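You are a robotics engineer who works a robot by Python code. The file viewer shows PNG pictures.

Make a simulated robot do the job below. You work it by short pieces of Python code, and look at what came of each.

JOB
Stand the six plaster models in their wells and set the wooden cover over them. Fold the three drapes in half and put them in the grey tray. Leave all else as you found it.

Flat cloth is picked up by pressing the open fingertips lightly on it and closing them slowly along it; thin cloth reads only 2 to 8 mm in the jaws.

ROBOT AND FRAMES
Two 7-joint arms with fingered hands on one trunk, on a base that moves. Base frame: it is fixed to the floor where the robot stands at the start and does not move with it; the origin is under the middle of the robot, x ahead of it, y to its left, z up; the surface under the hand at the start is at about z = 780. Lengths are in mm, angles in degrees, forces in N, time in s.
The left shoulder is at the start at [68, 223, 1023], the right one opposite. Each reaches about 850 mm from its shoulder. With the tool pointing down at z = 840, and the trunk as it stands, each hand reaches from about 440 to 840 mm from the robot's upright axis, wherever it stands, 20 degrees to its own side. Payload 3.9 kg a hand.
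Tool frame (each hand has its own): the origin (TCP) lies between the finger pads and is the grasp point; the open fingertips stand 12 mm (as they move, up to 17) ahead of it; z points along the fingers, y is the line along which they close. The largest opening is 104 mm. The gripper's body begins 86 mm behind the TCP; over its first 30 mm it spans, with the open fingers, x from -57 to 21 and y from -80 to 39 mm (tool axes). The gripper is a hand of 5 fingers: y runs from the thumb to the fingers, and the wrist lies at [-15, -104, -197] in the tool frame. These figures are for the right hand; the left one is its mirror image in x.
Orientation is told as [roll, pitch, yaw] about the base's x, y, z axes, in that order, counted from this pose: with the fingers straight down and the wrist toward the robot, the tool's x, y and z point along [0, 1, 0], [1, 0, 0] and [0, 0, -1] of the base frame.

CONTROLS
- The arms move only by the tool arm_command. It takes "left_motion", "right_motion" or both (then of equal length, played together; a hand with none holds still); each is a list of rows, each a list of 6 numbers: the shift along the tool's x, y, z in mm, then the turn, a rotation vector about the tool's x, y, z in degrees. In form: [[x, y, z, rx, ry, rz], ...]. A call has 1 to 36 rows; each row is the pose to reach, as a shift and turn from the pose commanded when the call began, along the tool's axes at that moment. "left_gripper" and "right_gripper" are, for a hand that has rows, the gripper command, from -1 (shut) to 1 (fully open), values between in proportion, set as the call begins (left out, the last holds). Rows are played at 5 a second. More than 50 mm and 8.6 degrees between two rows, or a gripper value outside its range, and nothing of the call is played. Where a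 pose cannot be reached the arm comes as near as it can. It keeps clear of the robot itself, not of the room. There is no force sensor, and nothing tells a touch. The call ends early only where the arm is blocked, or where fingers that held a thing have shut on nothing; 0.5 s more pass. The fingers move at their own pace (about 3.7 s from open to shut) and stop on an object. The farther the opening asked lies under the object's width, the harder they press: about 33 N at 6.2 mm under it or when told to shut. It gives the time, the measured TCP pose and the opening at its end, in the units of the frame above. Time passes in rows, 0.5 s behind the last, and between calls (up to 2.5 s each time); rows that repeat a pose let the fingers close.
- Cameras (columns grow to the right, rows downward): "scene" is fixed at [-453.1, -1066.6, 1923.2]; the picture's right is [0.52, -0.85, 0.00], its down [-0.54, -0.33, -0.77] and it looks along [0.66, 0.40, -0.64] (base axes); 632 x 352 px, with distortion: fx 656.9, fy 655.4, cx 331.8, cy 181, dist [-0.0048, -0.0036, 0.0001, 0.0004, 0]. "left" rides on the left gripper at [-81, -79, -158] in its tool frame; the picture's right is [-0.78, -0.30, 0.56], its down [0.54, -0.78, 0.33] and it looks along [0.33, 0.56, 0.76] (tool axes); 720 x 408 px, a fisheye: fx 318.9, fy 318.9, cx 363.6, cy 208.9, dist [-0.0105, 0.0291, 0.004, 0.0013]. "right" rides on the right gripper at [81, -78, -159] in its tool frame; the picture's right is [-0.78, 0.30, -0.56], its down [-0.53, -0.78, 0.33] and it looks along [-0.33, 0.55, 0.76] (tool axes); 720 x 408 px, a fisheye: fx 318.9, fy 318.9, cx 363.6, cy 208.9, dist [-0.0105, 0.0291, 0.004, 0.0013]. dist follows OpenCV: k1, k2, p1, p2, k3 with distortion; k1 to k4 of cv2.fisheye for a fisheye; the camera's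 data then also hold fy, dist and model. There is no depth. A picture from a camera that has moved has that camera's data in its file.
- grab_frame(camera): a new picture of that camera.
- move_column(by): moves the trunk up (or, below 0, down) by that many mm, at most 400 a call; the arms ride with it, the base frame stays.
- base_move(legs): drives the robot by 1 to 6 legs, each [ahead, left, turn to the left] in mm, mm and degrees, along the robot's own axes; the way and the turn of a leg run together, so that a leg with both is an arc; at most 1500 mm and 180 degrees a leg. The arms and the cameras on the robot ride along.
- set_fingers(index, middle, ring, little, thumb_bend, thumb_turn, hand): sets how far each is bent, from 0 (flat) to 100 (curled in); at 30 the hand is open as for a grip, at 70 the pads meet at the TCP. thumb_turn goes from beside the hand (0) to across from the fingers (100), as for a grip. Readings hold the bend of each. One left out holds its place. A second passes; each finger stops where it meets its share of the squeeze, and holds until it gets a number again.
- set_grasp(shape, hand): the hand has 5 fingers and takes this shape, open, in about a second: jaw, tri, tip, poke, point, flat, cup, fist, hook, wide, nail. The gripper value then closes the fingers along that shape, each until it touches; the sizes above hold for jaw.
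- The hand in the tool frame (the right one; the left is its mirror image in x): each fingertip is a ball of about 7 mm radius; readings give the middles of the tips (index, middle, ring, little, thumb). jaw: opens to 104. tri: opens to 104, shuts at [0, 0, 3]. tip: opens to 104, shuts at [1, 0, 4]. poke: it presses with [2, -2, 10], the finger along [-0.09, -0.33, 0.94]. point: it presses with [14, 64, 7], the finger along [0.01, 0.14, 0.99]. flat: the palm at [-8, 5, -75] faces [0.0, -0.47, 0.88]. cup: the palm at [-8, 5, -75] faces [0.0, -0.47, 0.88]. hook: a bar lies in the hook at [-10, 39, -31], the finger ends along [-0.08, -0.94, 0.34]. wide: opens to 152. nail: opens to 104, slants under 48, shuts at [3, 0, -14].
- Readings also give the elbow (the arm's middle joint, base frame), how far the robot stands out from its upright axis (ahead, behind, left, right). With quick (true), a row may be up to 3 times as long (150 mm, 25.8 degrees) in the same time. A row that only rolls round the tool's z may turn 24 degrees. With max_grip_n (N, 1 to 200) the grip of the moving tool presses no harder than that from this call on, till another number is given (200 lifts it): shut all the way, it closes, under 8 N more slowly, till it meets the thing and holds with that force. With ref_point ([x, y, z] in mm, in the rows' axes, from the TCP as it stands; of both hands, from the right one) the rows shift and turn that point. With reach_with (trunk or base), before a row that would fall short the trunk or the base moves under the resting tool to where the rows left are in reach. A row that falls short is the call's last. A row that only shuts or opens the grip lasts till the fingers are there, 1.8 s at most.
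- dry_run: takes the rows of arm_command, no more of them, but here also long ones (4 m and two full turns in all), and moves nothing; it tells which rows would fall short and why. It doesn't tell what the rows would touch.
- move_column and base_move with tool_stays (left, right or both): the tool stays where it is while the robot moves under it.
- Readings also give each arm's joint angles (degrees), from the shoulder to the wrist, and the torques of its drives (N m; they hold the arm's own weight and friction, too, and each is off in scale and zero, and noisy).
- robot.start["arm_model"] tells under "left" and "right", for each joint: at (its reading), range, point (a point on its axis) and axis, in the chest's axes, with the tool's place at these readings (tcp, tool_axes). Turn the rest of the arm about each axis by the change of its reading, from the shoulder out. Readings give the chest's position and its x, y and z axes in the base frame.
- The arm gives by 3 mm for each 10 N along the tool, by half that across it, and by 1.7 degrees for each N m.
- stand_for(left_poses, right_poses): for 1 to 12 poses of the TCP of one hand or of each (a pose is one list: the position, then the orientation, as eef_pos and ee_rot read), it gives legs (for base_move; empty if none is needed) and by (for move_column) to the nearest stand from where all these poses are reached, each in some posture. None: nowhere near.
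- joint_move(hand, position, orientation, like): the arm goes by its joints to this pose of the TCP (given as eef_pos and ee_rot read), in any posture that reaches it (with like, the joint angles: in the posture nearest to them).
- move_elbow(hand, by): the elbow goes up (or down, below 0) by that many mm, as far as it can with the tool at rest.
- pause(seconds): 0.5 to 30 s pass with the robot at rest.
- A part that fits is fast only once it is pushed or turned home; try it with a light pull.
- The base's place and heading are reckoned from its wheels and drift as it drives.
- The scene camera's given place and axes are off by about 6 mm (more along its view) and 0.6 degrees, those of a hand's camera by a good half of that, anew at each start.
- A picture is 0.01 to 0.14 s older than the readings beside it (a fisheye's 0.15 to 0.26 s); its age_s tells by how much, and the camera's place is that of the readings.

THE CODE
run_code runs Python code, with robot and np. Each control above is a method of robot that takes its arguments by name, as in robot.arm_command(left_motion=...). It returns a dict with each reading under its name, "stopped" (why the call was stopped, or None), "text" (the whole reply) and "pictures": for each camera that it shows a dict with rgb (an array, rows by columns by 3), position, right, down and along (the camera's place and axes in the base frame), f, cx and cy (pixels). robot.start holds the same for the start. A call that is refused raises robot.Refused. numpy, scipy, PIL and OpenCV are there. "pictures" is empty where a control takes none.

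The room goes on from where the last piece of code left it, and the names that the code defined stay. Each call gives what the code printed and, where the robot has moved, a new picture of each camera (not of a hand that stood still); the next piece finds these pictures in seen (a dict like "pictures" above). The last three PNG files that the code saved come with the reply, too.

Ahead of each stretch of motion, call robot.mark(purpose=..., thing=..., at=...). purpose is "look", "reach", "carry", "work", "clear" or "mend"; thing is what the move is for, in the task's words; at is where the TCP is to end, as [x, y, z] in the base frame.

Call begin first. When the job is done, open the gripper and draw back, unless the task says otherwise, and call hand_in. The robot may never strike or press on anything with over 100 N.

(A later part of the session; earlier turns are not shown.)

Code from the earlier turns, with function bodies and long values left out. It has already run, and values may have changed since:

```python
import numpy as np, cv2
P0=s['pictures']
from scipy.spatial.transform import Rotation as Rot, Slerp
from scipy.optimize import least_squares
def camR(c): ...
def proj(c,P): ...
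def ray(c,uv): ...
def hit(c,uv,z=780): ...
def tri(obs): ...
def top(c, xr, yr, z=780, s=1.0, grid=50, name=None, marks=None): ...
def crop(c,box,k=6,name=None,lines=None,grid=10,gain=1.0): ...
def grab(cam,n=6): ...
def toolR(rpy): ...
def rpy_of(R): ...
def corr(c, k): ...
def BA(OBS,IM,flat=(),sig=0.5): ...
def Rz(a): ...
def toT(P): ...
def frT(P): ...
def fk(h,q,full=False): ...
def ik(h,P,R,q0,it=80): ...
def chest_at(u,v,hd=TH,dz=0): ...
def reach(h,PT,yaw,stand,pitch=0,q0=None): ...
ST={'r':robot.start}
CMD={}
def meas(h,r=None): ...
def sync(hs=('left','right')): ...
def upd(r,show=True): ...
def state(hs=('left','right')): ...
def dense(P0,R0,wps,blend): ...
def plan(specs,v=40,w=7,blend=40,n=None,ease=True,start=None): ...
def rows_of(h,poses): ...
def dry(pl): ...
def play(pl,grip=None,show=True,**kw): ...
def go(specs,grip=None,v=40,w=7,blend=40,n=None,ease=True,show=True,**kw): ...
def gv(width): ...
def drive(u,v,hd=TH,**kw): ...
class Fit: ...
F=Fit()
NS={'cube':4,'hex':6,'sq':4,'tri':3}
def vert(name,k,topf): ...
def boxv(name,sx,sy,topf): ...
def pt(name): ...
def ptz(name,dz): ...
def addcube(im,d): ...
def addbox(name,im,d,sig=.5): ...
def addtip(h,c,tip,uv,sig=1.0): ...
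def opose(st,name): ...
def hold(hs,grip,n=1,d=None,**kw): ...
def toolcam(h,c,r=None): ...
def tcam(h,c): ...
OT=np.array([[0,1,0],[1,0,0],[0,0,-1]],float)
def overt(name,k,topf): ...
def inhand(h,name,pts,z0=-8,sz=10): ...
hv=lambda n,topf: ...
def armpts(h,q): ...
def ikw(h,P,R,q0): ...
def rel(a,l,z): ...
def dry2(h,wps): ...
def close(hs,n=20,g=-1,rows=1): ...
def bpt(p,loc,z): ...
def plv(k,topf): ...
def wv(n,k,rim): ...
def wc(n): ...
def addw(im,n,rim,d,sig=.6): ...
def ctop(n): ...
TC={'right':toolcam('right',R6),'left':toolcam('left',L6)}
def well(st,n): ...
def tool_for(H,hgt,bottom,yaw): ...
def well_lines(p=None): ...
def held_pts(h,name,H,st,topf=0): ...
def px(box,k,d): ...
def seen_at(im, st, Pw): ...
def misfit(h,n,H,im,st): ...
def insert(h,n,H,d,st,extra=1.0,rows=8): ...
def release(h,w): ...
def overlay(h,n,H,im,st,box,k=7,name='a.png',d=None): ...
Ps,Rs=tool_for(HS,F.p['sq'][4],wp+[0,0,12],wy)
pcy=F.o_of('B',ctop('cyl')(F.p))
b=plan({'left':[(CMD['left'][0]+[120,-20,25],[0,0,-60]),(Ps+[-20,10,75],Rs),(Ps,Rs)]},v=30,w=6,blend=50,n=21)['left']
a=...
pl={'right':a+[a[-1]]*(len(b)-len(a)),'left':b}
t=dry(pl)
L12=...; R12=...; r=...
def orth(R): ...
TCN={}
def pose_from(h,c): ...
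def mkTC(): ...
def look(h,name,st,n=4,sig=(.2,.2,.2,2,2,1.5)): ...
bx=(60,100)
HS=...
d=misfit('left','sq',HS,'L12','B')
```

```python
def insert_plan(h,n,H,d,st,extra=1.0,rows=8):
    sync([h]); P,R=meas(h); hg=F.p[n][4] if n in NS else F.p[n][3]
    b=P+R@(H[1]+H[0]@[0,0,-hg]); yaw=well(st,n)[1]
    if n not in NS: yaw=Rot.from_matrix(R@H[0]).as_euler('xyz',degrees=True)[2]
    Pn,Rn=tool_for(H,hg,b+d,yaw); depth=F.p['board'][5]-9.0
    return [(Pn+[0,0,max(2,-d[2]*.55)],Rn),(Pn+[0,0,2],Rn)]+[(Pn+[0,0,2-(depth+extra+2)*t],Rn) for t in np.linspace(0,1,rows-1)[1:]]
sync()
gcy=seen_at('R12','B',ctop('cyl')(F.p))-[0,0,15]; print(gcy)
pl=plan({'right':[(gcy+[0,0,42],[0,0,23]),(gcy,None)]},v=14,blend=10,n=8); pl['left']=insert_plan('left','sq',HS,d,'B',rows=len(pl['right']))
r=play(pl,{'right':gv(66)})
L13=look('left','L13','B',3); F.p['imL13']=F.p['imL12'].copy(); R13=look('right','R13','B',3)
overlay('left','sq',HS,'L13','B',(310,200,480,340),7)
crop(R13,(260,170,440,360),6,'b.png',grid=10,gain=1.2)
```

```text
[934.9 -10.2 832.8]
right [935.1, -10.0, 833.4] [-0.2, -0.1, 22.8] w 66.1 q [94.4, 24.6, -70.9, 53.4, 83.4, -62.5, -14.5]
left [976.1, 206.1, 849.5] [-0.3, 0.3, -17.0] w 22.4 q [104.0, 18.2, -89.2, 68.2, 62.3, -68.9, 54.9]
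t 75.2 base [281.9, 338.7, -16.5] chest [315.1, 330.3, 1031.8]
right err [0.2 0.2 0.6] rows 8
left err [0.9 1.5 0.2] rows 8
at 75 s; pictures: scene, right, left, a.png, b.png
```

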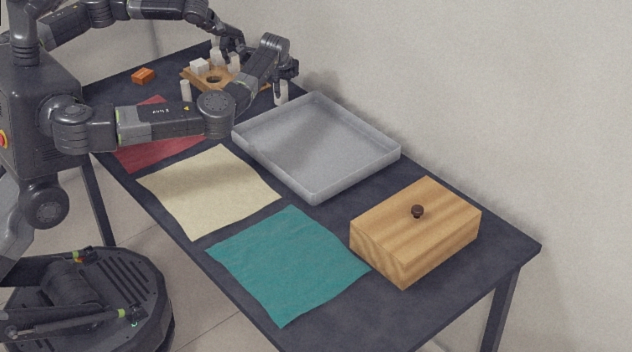

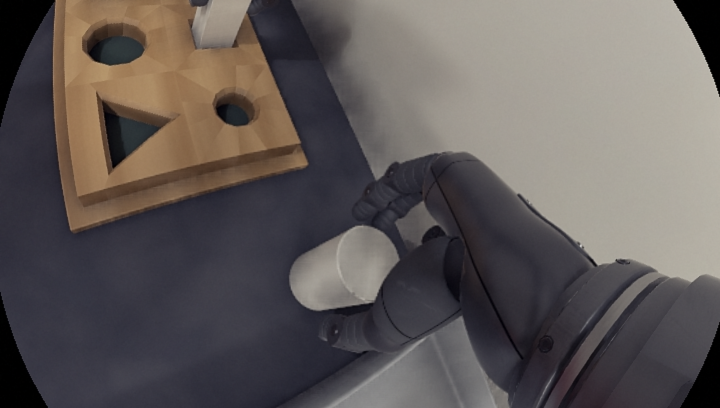

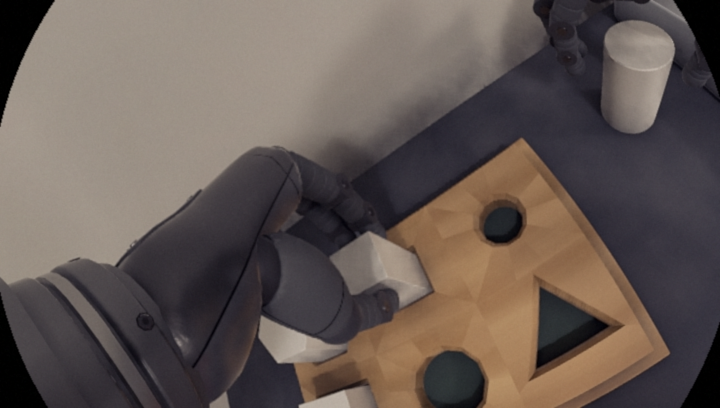

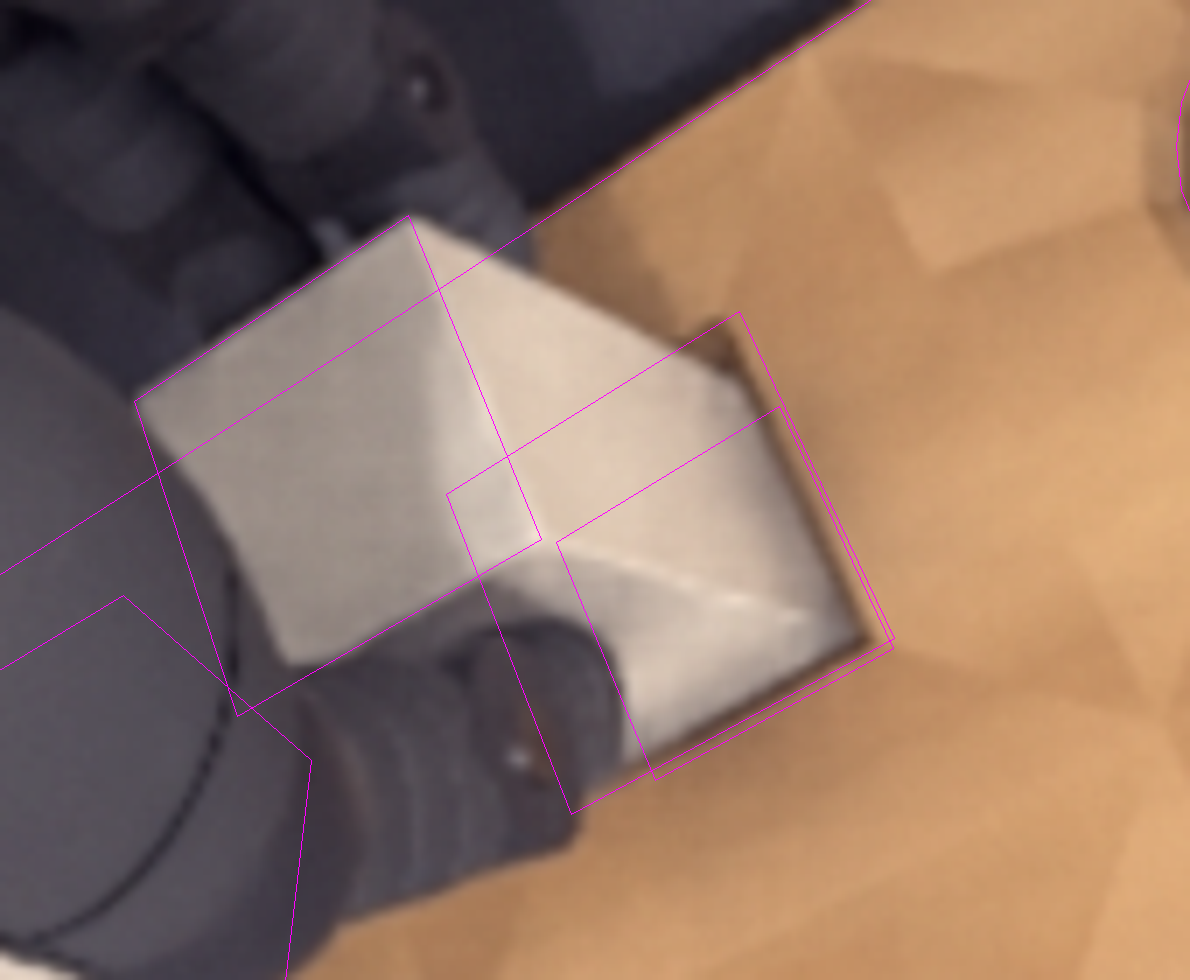

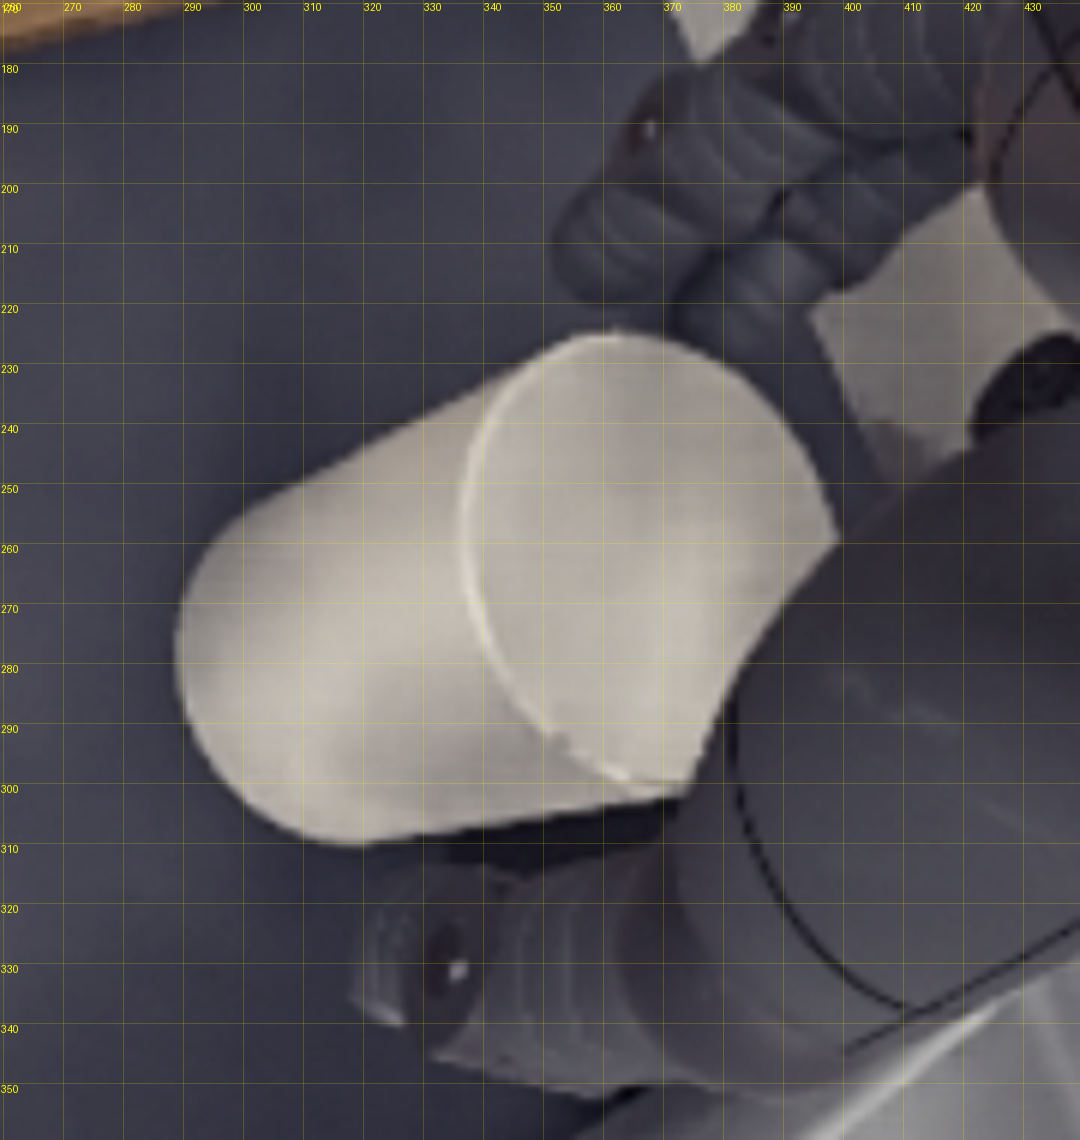

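```python
robot.mark(purpose='reach',thing='thick cylinder (left hand lets go of the square prism)',at=gcy.round().tolist())
r=upd(robot.arm_command(left_motion=[[0]*6],right_motion=[[0]*6],left_gripper=gv(46),right_gripper=-1,max_grip_n=18))
print(r['right_fingertips'])
F.par('tri',[1097,377,150,30,65])
for (k,t),uv in px((230,10),10,{(2,1):(487,182),(1,1):(956,285),(0,1):(867,632),(2,0):(158,641),(0,0):(483,1020)}).items(): F.add('R10',vert('tri',k,t),uv,tag='tri')
for (k,t),uv in {(2,1):(209.3,30),(1,1):(223.7,30),(0,1):(214.5,36.2),(0,0):(216.5,52.7),(1,0):(225.5,47.3),(2,0):(211.2,47)}.items(): F.add('S0',vert('tri',k,t),uv,tag='tri')
F.solve(free=['tri'],only=['R10','S0']); F.show('tri'); print(toT(np.r_[F.p['tri'][:2],0]))
R14=look('right','R14','B',3); crop(R14,(260,190,420,340),7,'b.png',grid=10,gain=1.2)
```

```text
left [976.1, 206.0, 849.8] [-0.3, 0.3, -17.0] w 46.4 q [104.0, 18.2, -89.2, 68.2, 62.3, -68.9, 54.8]
right [935.0, -10.0, 833.2] [-0.2, -0.1, 22.8] w 36.5 q [94.4, 24.6, -70.9, 53.4, 83.4, -62.5, -14.5]
t 77.1 base [281.9, 338.7, -16.5] chest [315.0, 330.3, 1031.8]
[[9.3, 23.8, 4.3], [-9.2, 22.7, 3.9], [-25.1, -6.1, -59.9], [-36.3, -7.7, -65.7], [0.6, -28.8, 3.6]]
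S0 n 41 rms 0.24 []
R10 n 13 rms 0.40 [('tri', [0.1, 1.0])]
tri [1088.46, 370.23, 150.65, 28.91, 65.03] +- [0.63, 0.26, 0.58, 0.37, 0.57]
[932.7 672.3   0. ]
at 77 s; pictures: scene, right, left, b.png
```

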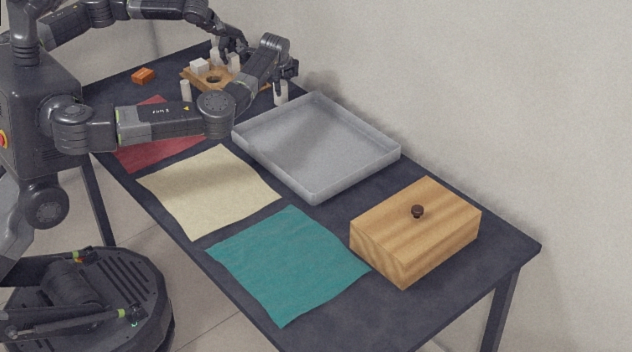

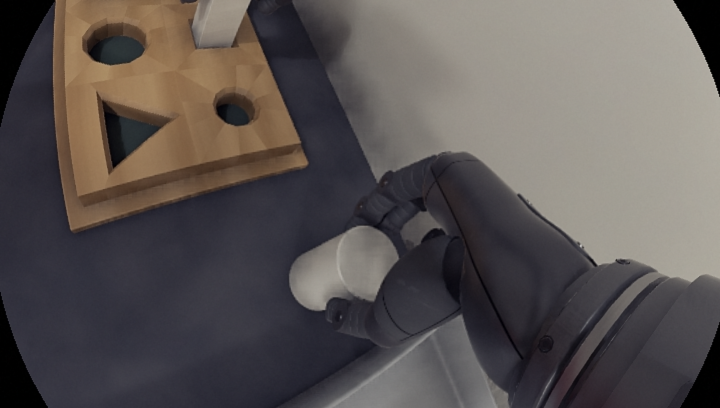

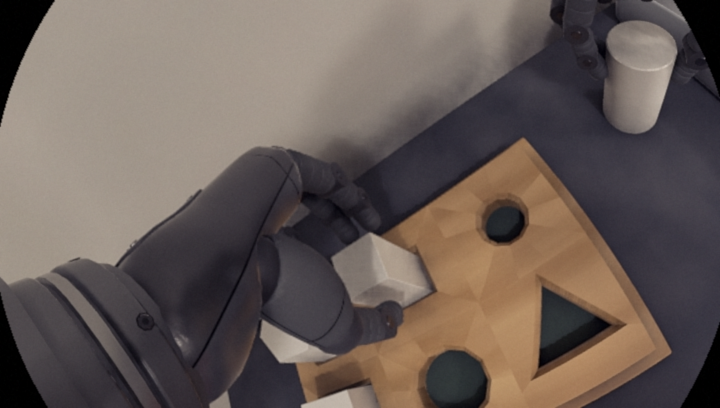

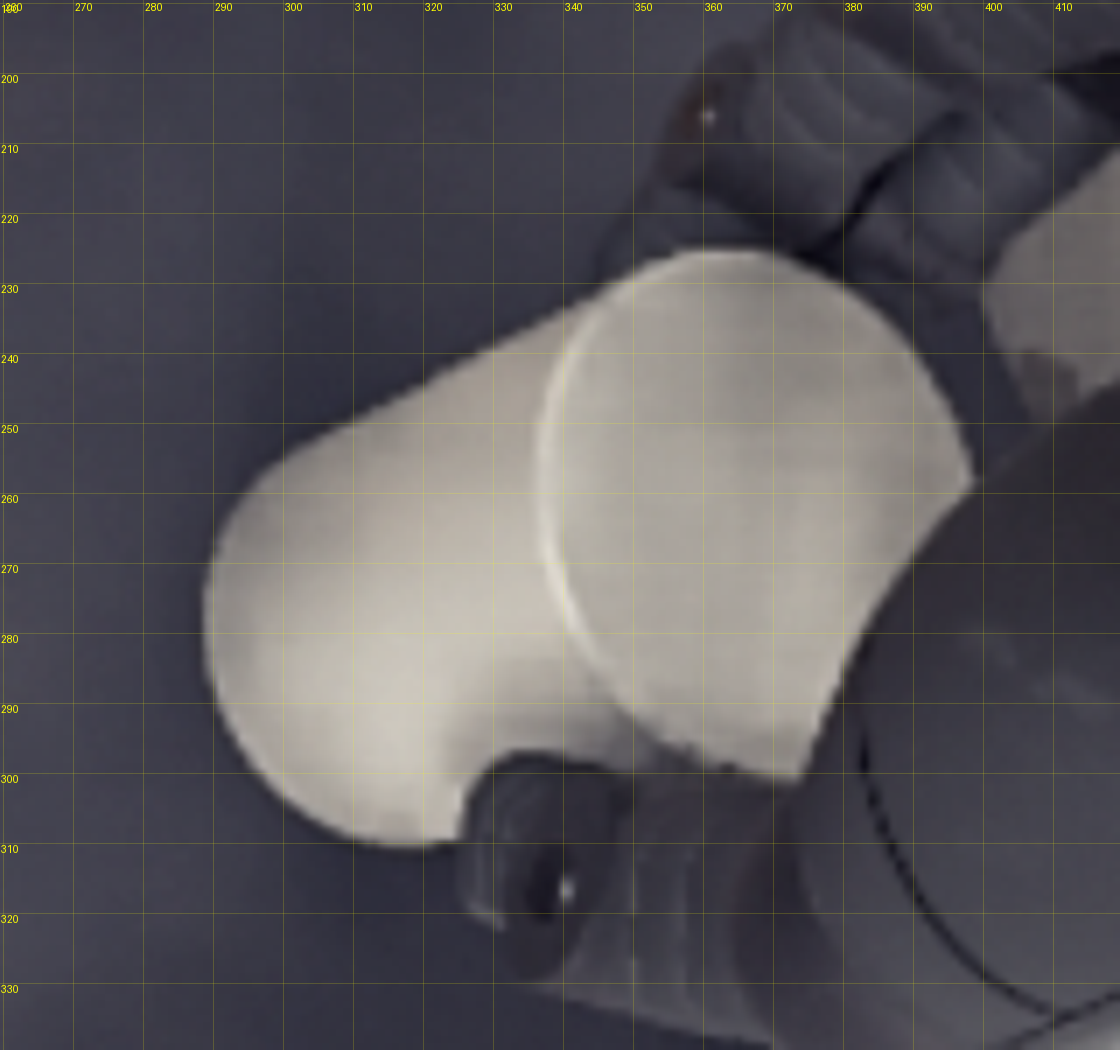

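```python
def incyl(h,name,topu,botu,z0=-15,sz=1.5,freed=False):
    c=TC[h]; rt=ray(c,topu); rb=ray(c,botu); o0=c['position']; hg=F.p[name][3]
    def T(x): return OT@Rot.from_rotvec(np.radians([x[3],x[4],0])).as_matrix(),x[:3]
    def res(x):
        R,t=T(x); out=[]; o=R.T@(o0-t)
        for rr,z in ((rt,0),(rb,-hg)):
            dd=rr@R; p=o+dd*((z-o[2])/dd[:,2])[:,None]; out+=list((np.hypot(p[:,0],p[:,1])-x[5]/2)/.25)
        return np.r_[out,(x[2]-z0)/sz,x[3:5]/15,(x[5]-F.p[name][2])/(3 if freed else .2)]
    o=least_squares(res,[0,0,z0,0,0,F.p[name][2]]); R,t=T(o.x)
    print(name,'top centre',t,'rot',o.x[3:5],'dia %.1f'%o.x[5],'bottom',R@[0,0,-hg]+t,'res',np.round(o.fun[:-4]*.25,1))
    if freed: F.p[name][2]=o.x[5]
    return R,t
def pxl(box,k,L): return [(box[0]+u/k-.5,box[1]+v/k-.5) for u,v in L]
HY=incyl('right','cyl',pxl((260,190),7,[(716,248),(640,272),(575,345),(540,470),(555,590),(620,705),(830,275),(920,360),(970,470)]),pxl((260,190),7,[(270,470),(215,560),(203,630),(230,730),(310,820),(410,848)]),freed=True)
sync()
wp=seen_at('R12','B',wc('cyl')(F.p)); Py,Ry=tool_for(HY,F.p['cyl'][3],wp+[0,0,12],28); print(Py,rpy_of(Ry))
pt_,yt=opose('B','tri'); yt-=180; gt=pt_+Rz(yt)@[2.5,0,0]+[0,0,65-15]; print(gt,yt)
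pl=plan({'left':[(CMD['left'][0]+[0,0,85],None),(gt+[0,0,85],[0,0,yt]),(gt+[0,0,60],[0,0,yt])],'right':[(CMD['right'][0]+[0,0,85],None),(Py+[0,0,50],Ry),(Py,Ry)]},v=28,blend=40)
t=dry(pl); print(len(pl['left']),t)
if t.startswith('every'):
    robot.mark(purpose='carry',thing='thick cylinder into its well (left hand goes on to the triangular prism)',at=(Py-[0,0,30]).round().tolist())
    r=play(pl,{'left':gv(62)})
    L15=look('left','L15','B'); R15=look('right','R15','B')
    overlay('right','cyl',HY,'R15','B',(150,100,450,408),6,d=[0,0,-12])
    crop(F.cam('L15'),(300,130,600,408),5,'b.png',lines=well_lines()+[hv('tri',1),hv('tri',0)],grid=10,gain=1.2)
```

```text
cyl top centre [ -1.5   0.1 -14.8] rot [1.  0.7] dia 45.8 bottom [-0.3 -0.7 53.7] res [ 0.2  0.1 -0.3 -0.2  0.1  0.2  0.3  0.  -0.3  0.  -0.3  0.1 -0.   0.1 -0. ]
[897.1 229.3 871.3] [-1.  -0.7 28. ]
[1092.2  372.8  829.8] -29.29304059060422
15 every row is in reach
left fingertips at the last pose, as now bent (base frame): [[1113.0, 351.0, 885.0], [1122.0, 367.0, 885.0], [1097.0, 399.0, 945.0], [1102.0, 409.0, 951.0], [1065.0, 389.0, 886.0]]
right fingertips at the last pose, as now bent (base frame): [[913.0, 248.0, 867.0], [921.0, 232.0, 867.0], [901.0, 204.0, 931.0], [905.0, 194.0, 937.0], [871.0, 215.0, 868.0]]
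left [1091.7, 373.1, 888.7] [-0.3, 0.1, -29.2] w 59.7 q [103.9, 27.2, -78.6, 42.0, 81.0, -62.7, 2.0]
right [896.8, 228.8, 871.3] [-0.8, -0.3, 28.4] w 34.6 q [99.4, 11.4, -77.7, 74.3, 72.4, -65.2, 18.4]
t 81.5 base [281.9, 338.7, -16.5] chest [315.4, 331.7, 1032.0]
left err [-0.5  0.3 -1.1] rows 15
right err [-0.3 -0.5 -0. ] rows 15
at 81 s; pictures: scene, right, left, a.png, b.png
```

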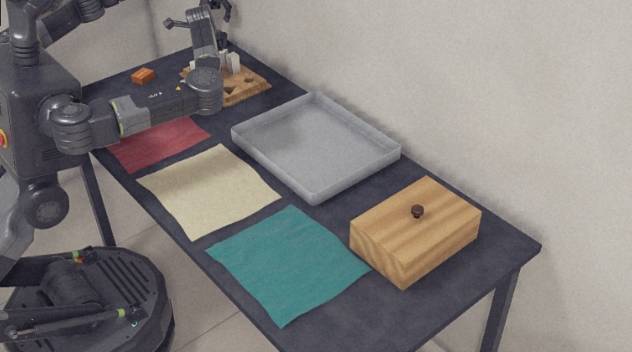

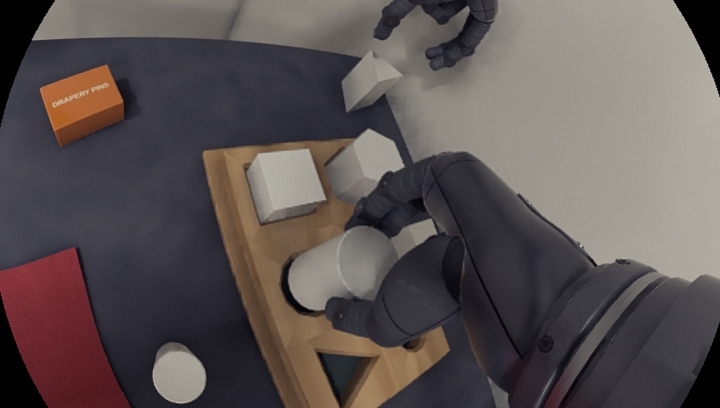

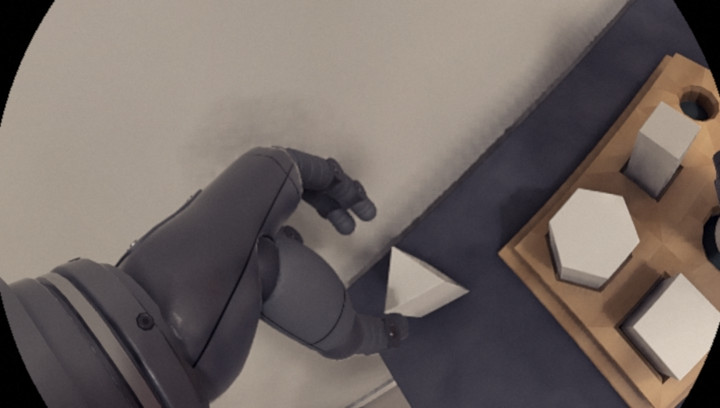

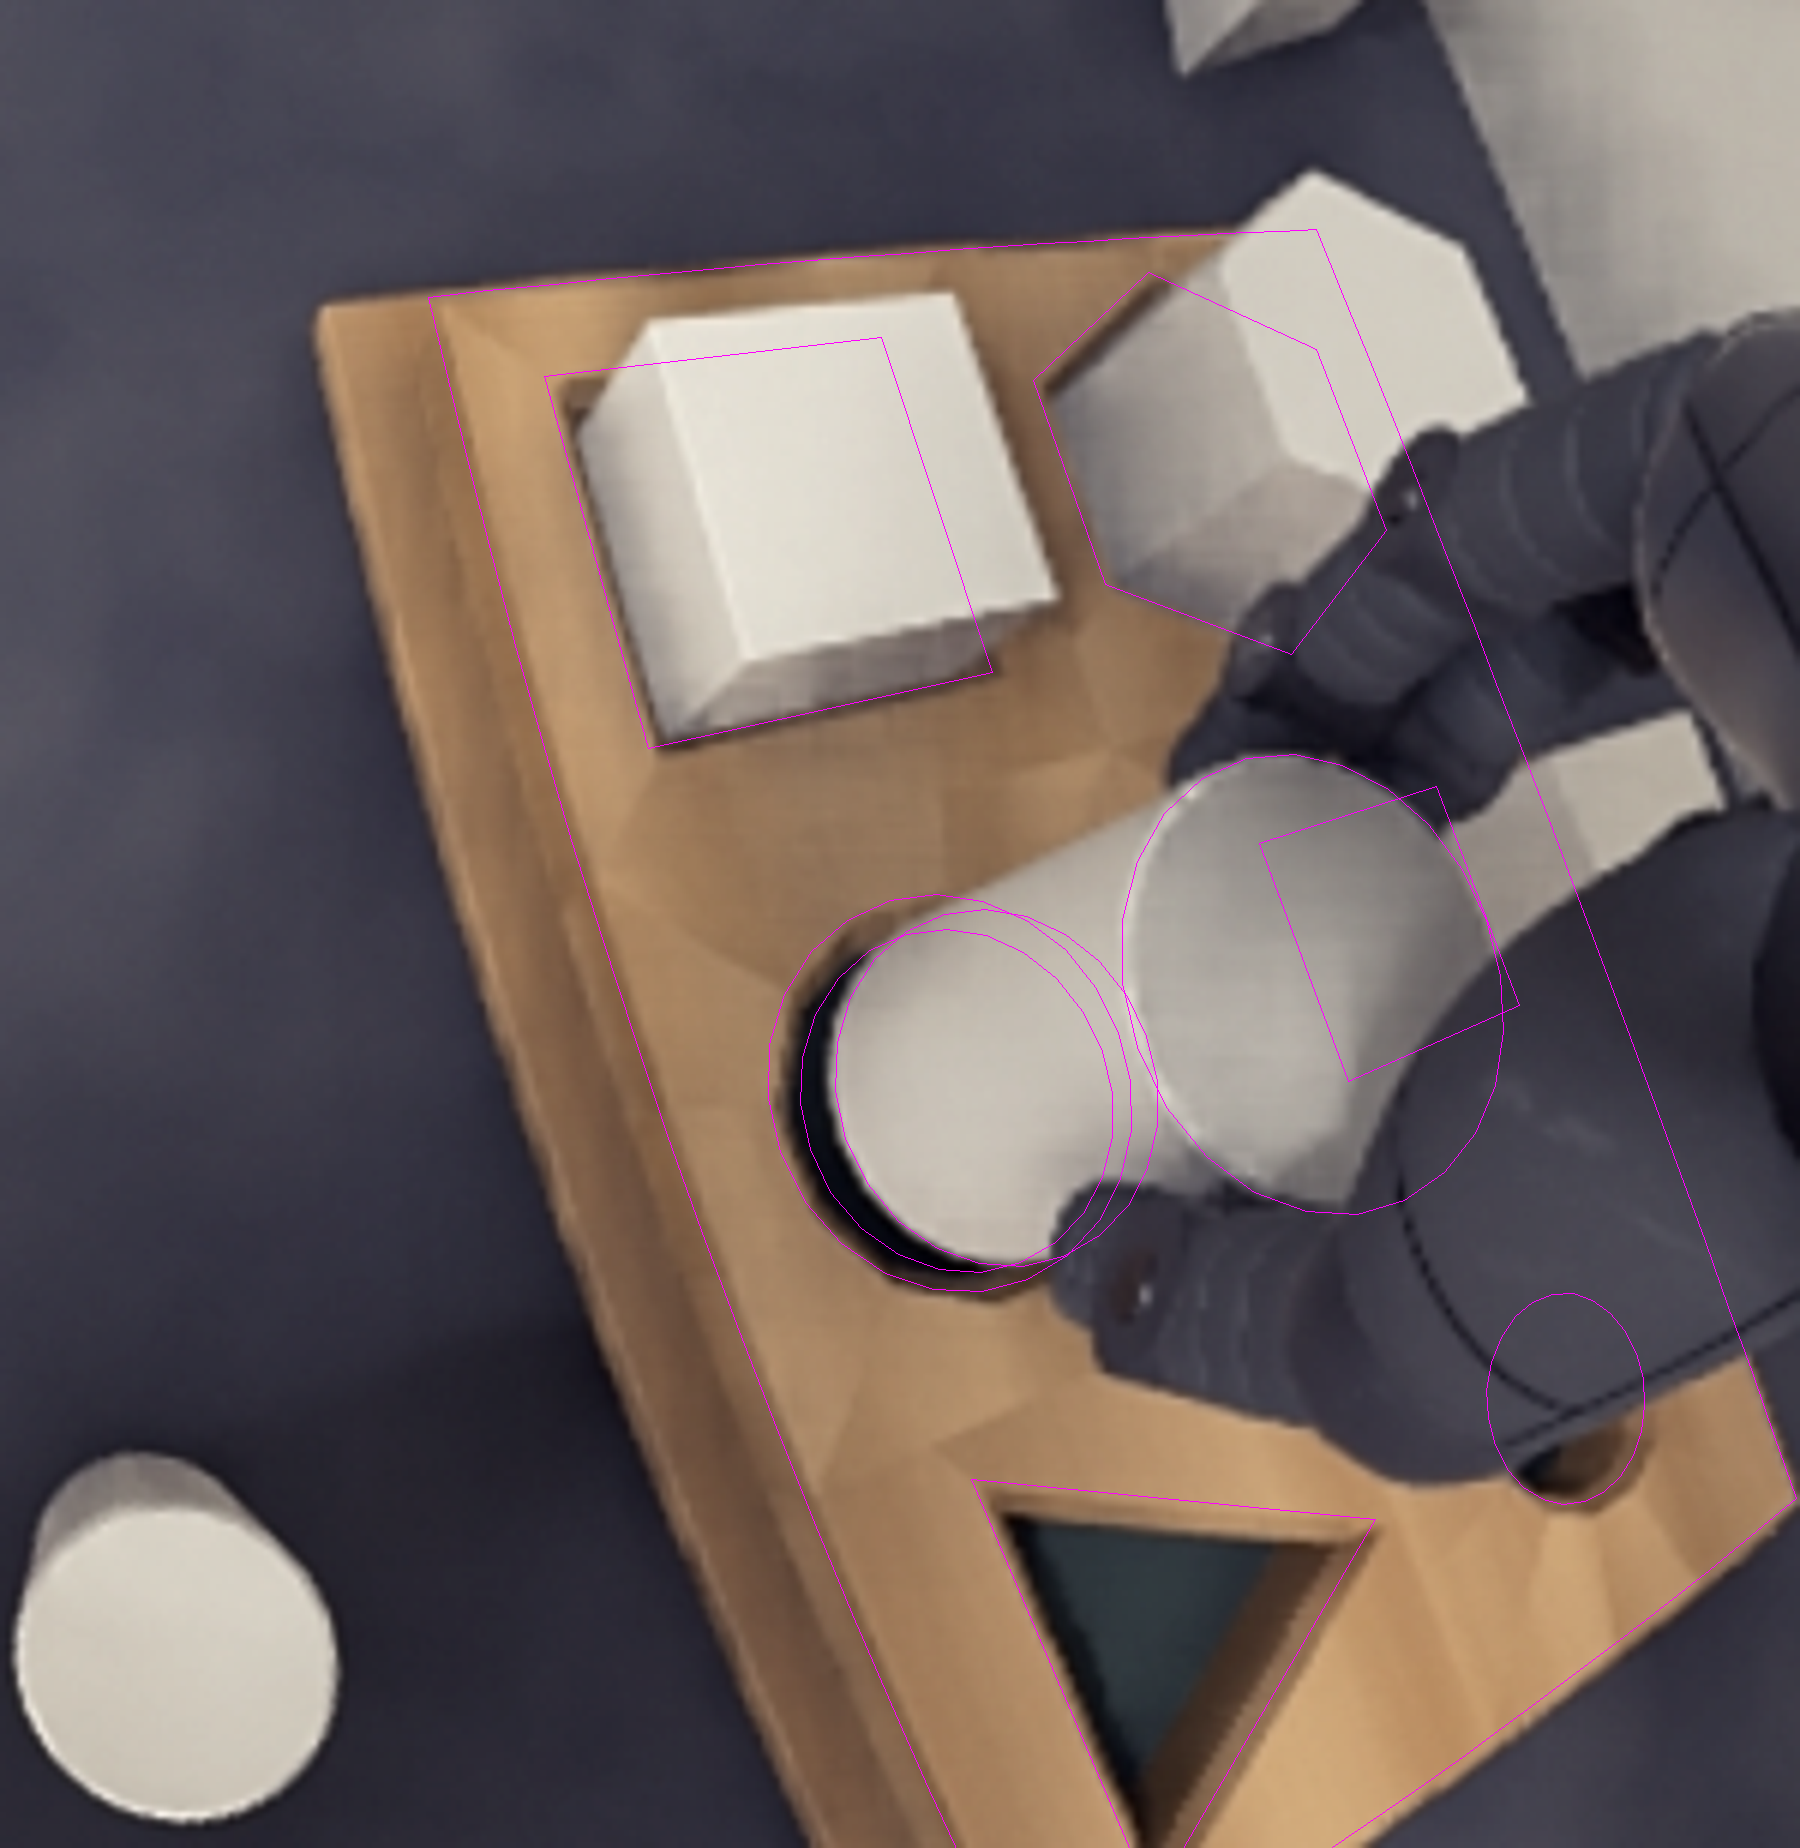

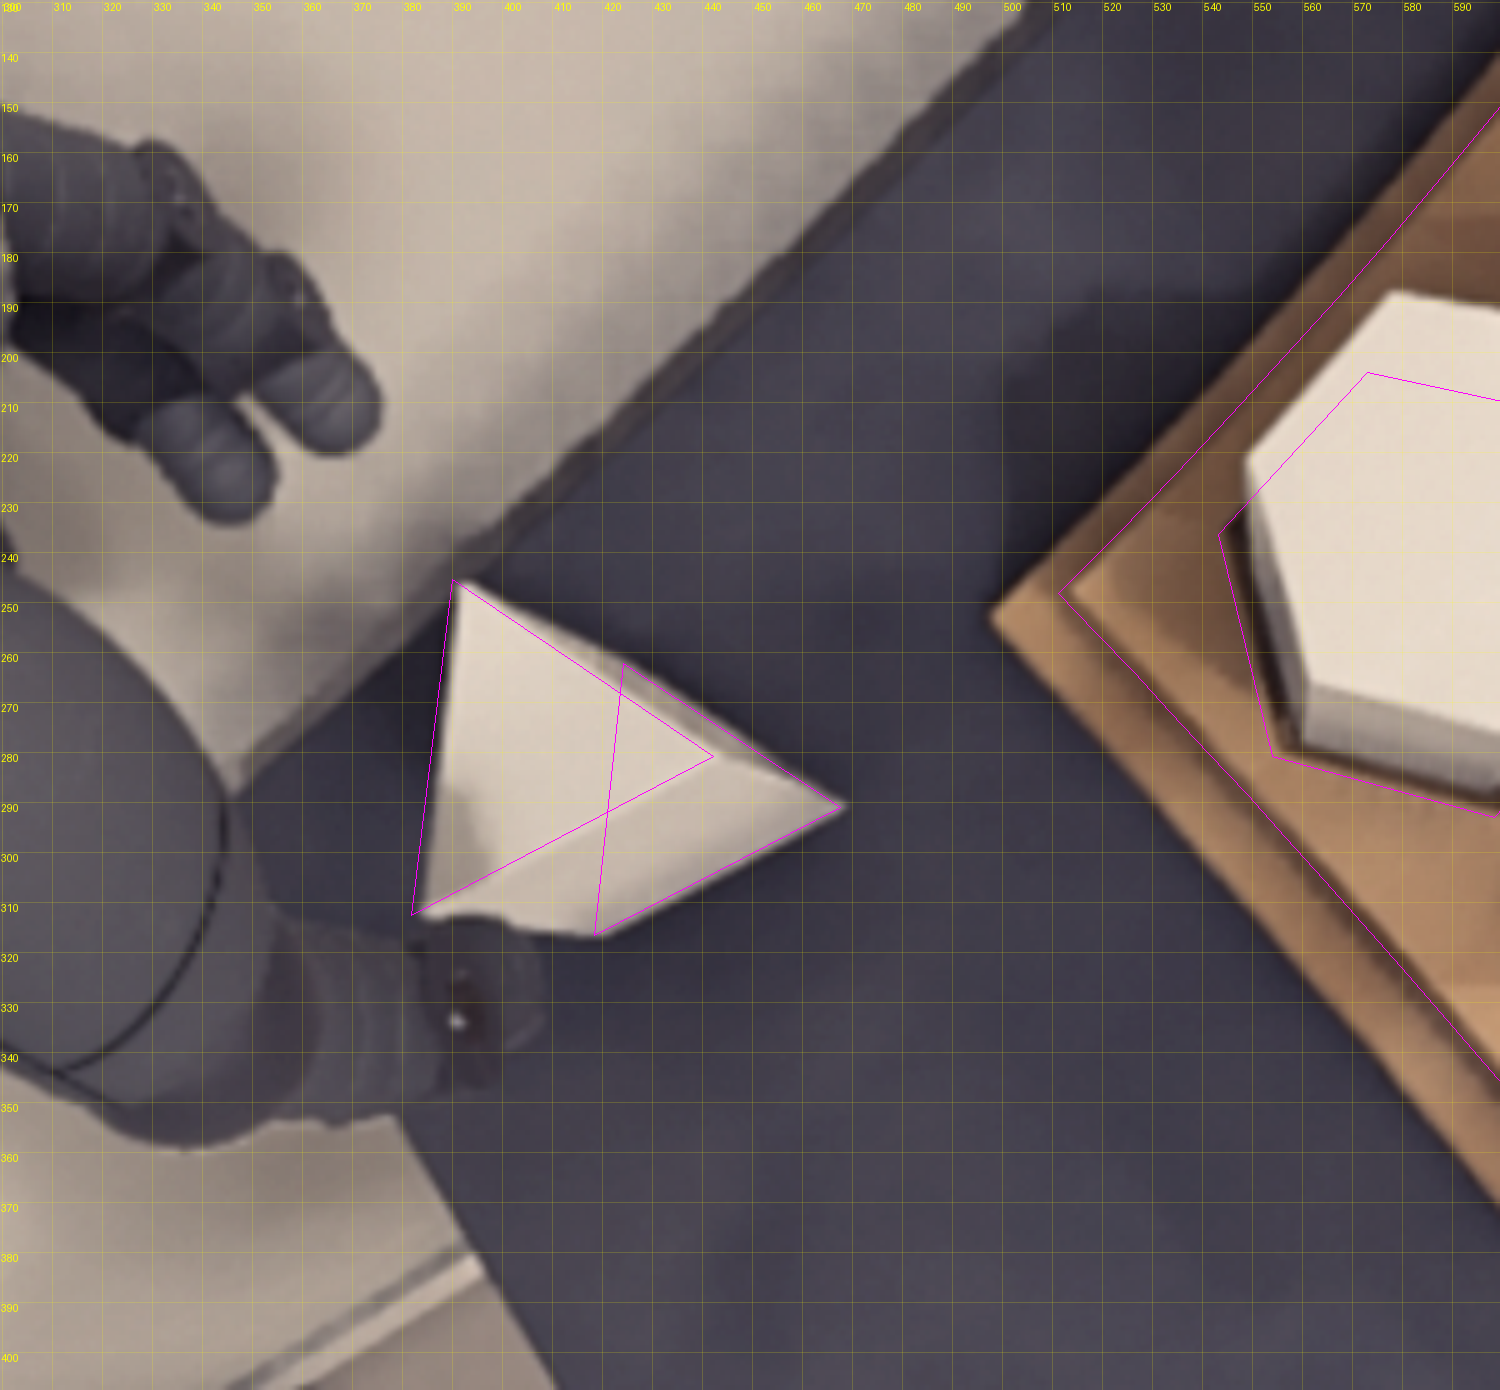

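```python
bx=(150,100)
addw('R15','cube',1,px(bx,6,{1:(556,380),2:(660,757),3:(1003,676)})); addw('R15','hex',1,px(bx,6,{2:(1043,386),3:(1112,590)})); addw('R15','tri',1,px(bx,6,{1:(980,1484),0:(1380,1524)})); addbox('board','R15',px(bx,6,{'TNL':(437,300)})); F.add('R15',plv('NL',1),px(bx,6,{0:(322,304)})[0],tag='pl')
F.add('R15',ctop('scyl'),px(bx,6,{0:(176,1663)})[0],tag='scyl')
bx=(300,130)
for (k,t),uv in px(bx,5,{(1,1):(459,577),(2,1):(420,918),(0,0):(851,805),(2,0):(601,938),(0,1):(722,756)}).items(): F.add('L15',vert('tri',k,t),uv,tag='tri')
addbox('board','L15',px(bx,5,{'TFL':(1068,594)})); F.add('L15',plv('FL',1),px(bx,5,{0:(987,617)})[0],tag='pl')
F.solve(free=['imR15','imL15','tri','scyl'],only=['R15','L15','R10','S0','L6','R6','L2']); F.show('imR15','imL15','tri','scyl')
HY=incyl('right','cyl',pxl((150,100),6,[(1285,757),(1190,790),(1130,900),(1133,1000),(1200,1140),(1400,795),(1480,905)]),pxl((150,100),6,[(870,960),(828,1060),(850,1160),(920,1240),(1010,1262)]),z0=-14.8,sz=.7)
d=misfit('right','cyl',HY,'R15','B')
yt=opose('B','tri')[1]-180; gt=seen_at('L15','B',[*F.p['tri'][:2],F.p['zt'][0]+F.p['tri'][4]-16])+Rz(yt)@[2.5,0,0]; print(gt,yt)
sync()
pl=plan({'left':[(gt+[0,0,40],[0,0,yt]),(gt,None)]},v=14,blend=10,n=8); pl['right']=insert_plan('right','cyl',HY,d,'B',rows=len(pl['left']))
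r=play(pl)
L16=look('left','L16','B',3); R16=look('right','R16','B',3); F.p['imR16']=F.p['imR15'].copy()
overlay('right','cyl',HY,'R16','B',(220,130,450,380),5)
crop(L16,(300,170,480,360),7,'b.png',grid=10,gain=1.2)
```

```text
S0 n 41 rms 0.24 []
L2 n 20 rms 0.31 [('sq', [-1.2, 0.0])]
L6 n 30 rms 0.59 [('boardTFR', [-0.4, 1.9]), ('whex4f', [1.6, 1.8]), ('wtri0f', [-1.3, 0.1])]
R6 n 33 rms 0.40 []
R10 n 13 rms 0.40 [('tri', [0.3, 1.2])]
R15 n 10 rms 0.27 []
L15 n 7 rms 0.21 []
imR15 [0.08, -0.06, 0.14, -1.64, -1.28, -0.23] +- [0.17, 0.16, 0.13, 0.74, 0.84, 0.48]
imL15 [0.02, 0.09, -0.03, -0.64, 0.06, 0.93] +- [0.17, 0.19, 0.17, 0.87, 0.77, 1.03]
tri [1088.54, 370.2, 150.84, 29.11, 64.97] +- [0.43, 0.23, 0.35, 0.23, 0.45]
scyl [775.71, 234.83, 26.0, 74.9] +- [0.24, 0.24, 1.0, 0.47]
cyl top centre [ -1.9   0.5 -14.6] rot [2.  1.1] dia 45.7 bottom [ 0.6 -0.8 53.8] res [-0.3  0.1  0.2 -0.1 -0.1  0.2  0.  -0.3  0.2  0.   0.1 -0.3]
well - bottom [  1.   -0.8 -11.2] object rpy [ 1.3  0.7 28.4] well yaw -15.6
[1091.   372.1  829. ] -29.097200784104643
left [1091.7, 372.0, 829.0] [0.1, -0.2, -29.2] w 59.7 q [97.9, 28.2, -78.4, 44.5, 78.3, -57.2, 3.6]
right [896.3, 228.5, 841.9] [-2.4, -1.3, 28.4] w 34.6 q [96.6, 12.3, -79.4, 76.8, 67.8, -62.4, 20.3]
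t 83.6 base [281.9, 338.7, -16.5] chest [315.4, 331.7, 1032.0]
left err [ 0.7 -0.1  0. ] rows 8
right err [-0.4 -0.5  0.1] rows 8
at 84 s; pictures: scene, right, left, a.png, b.png
```

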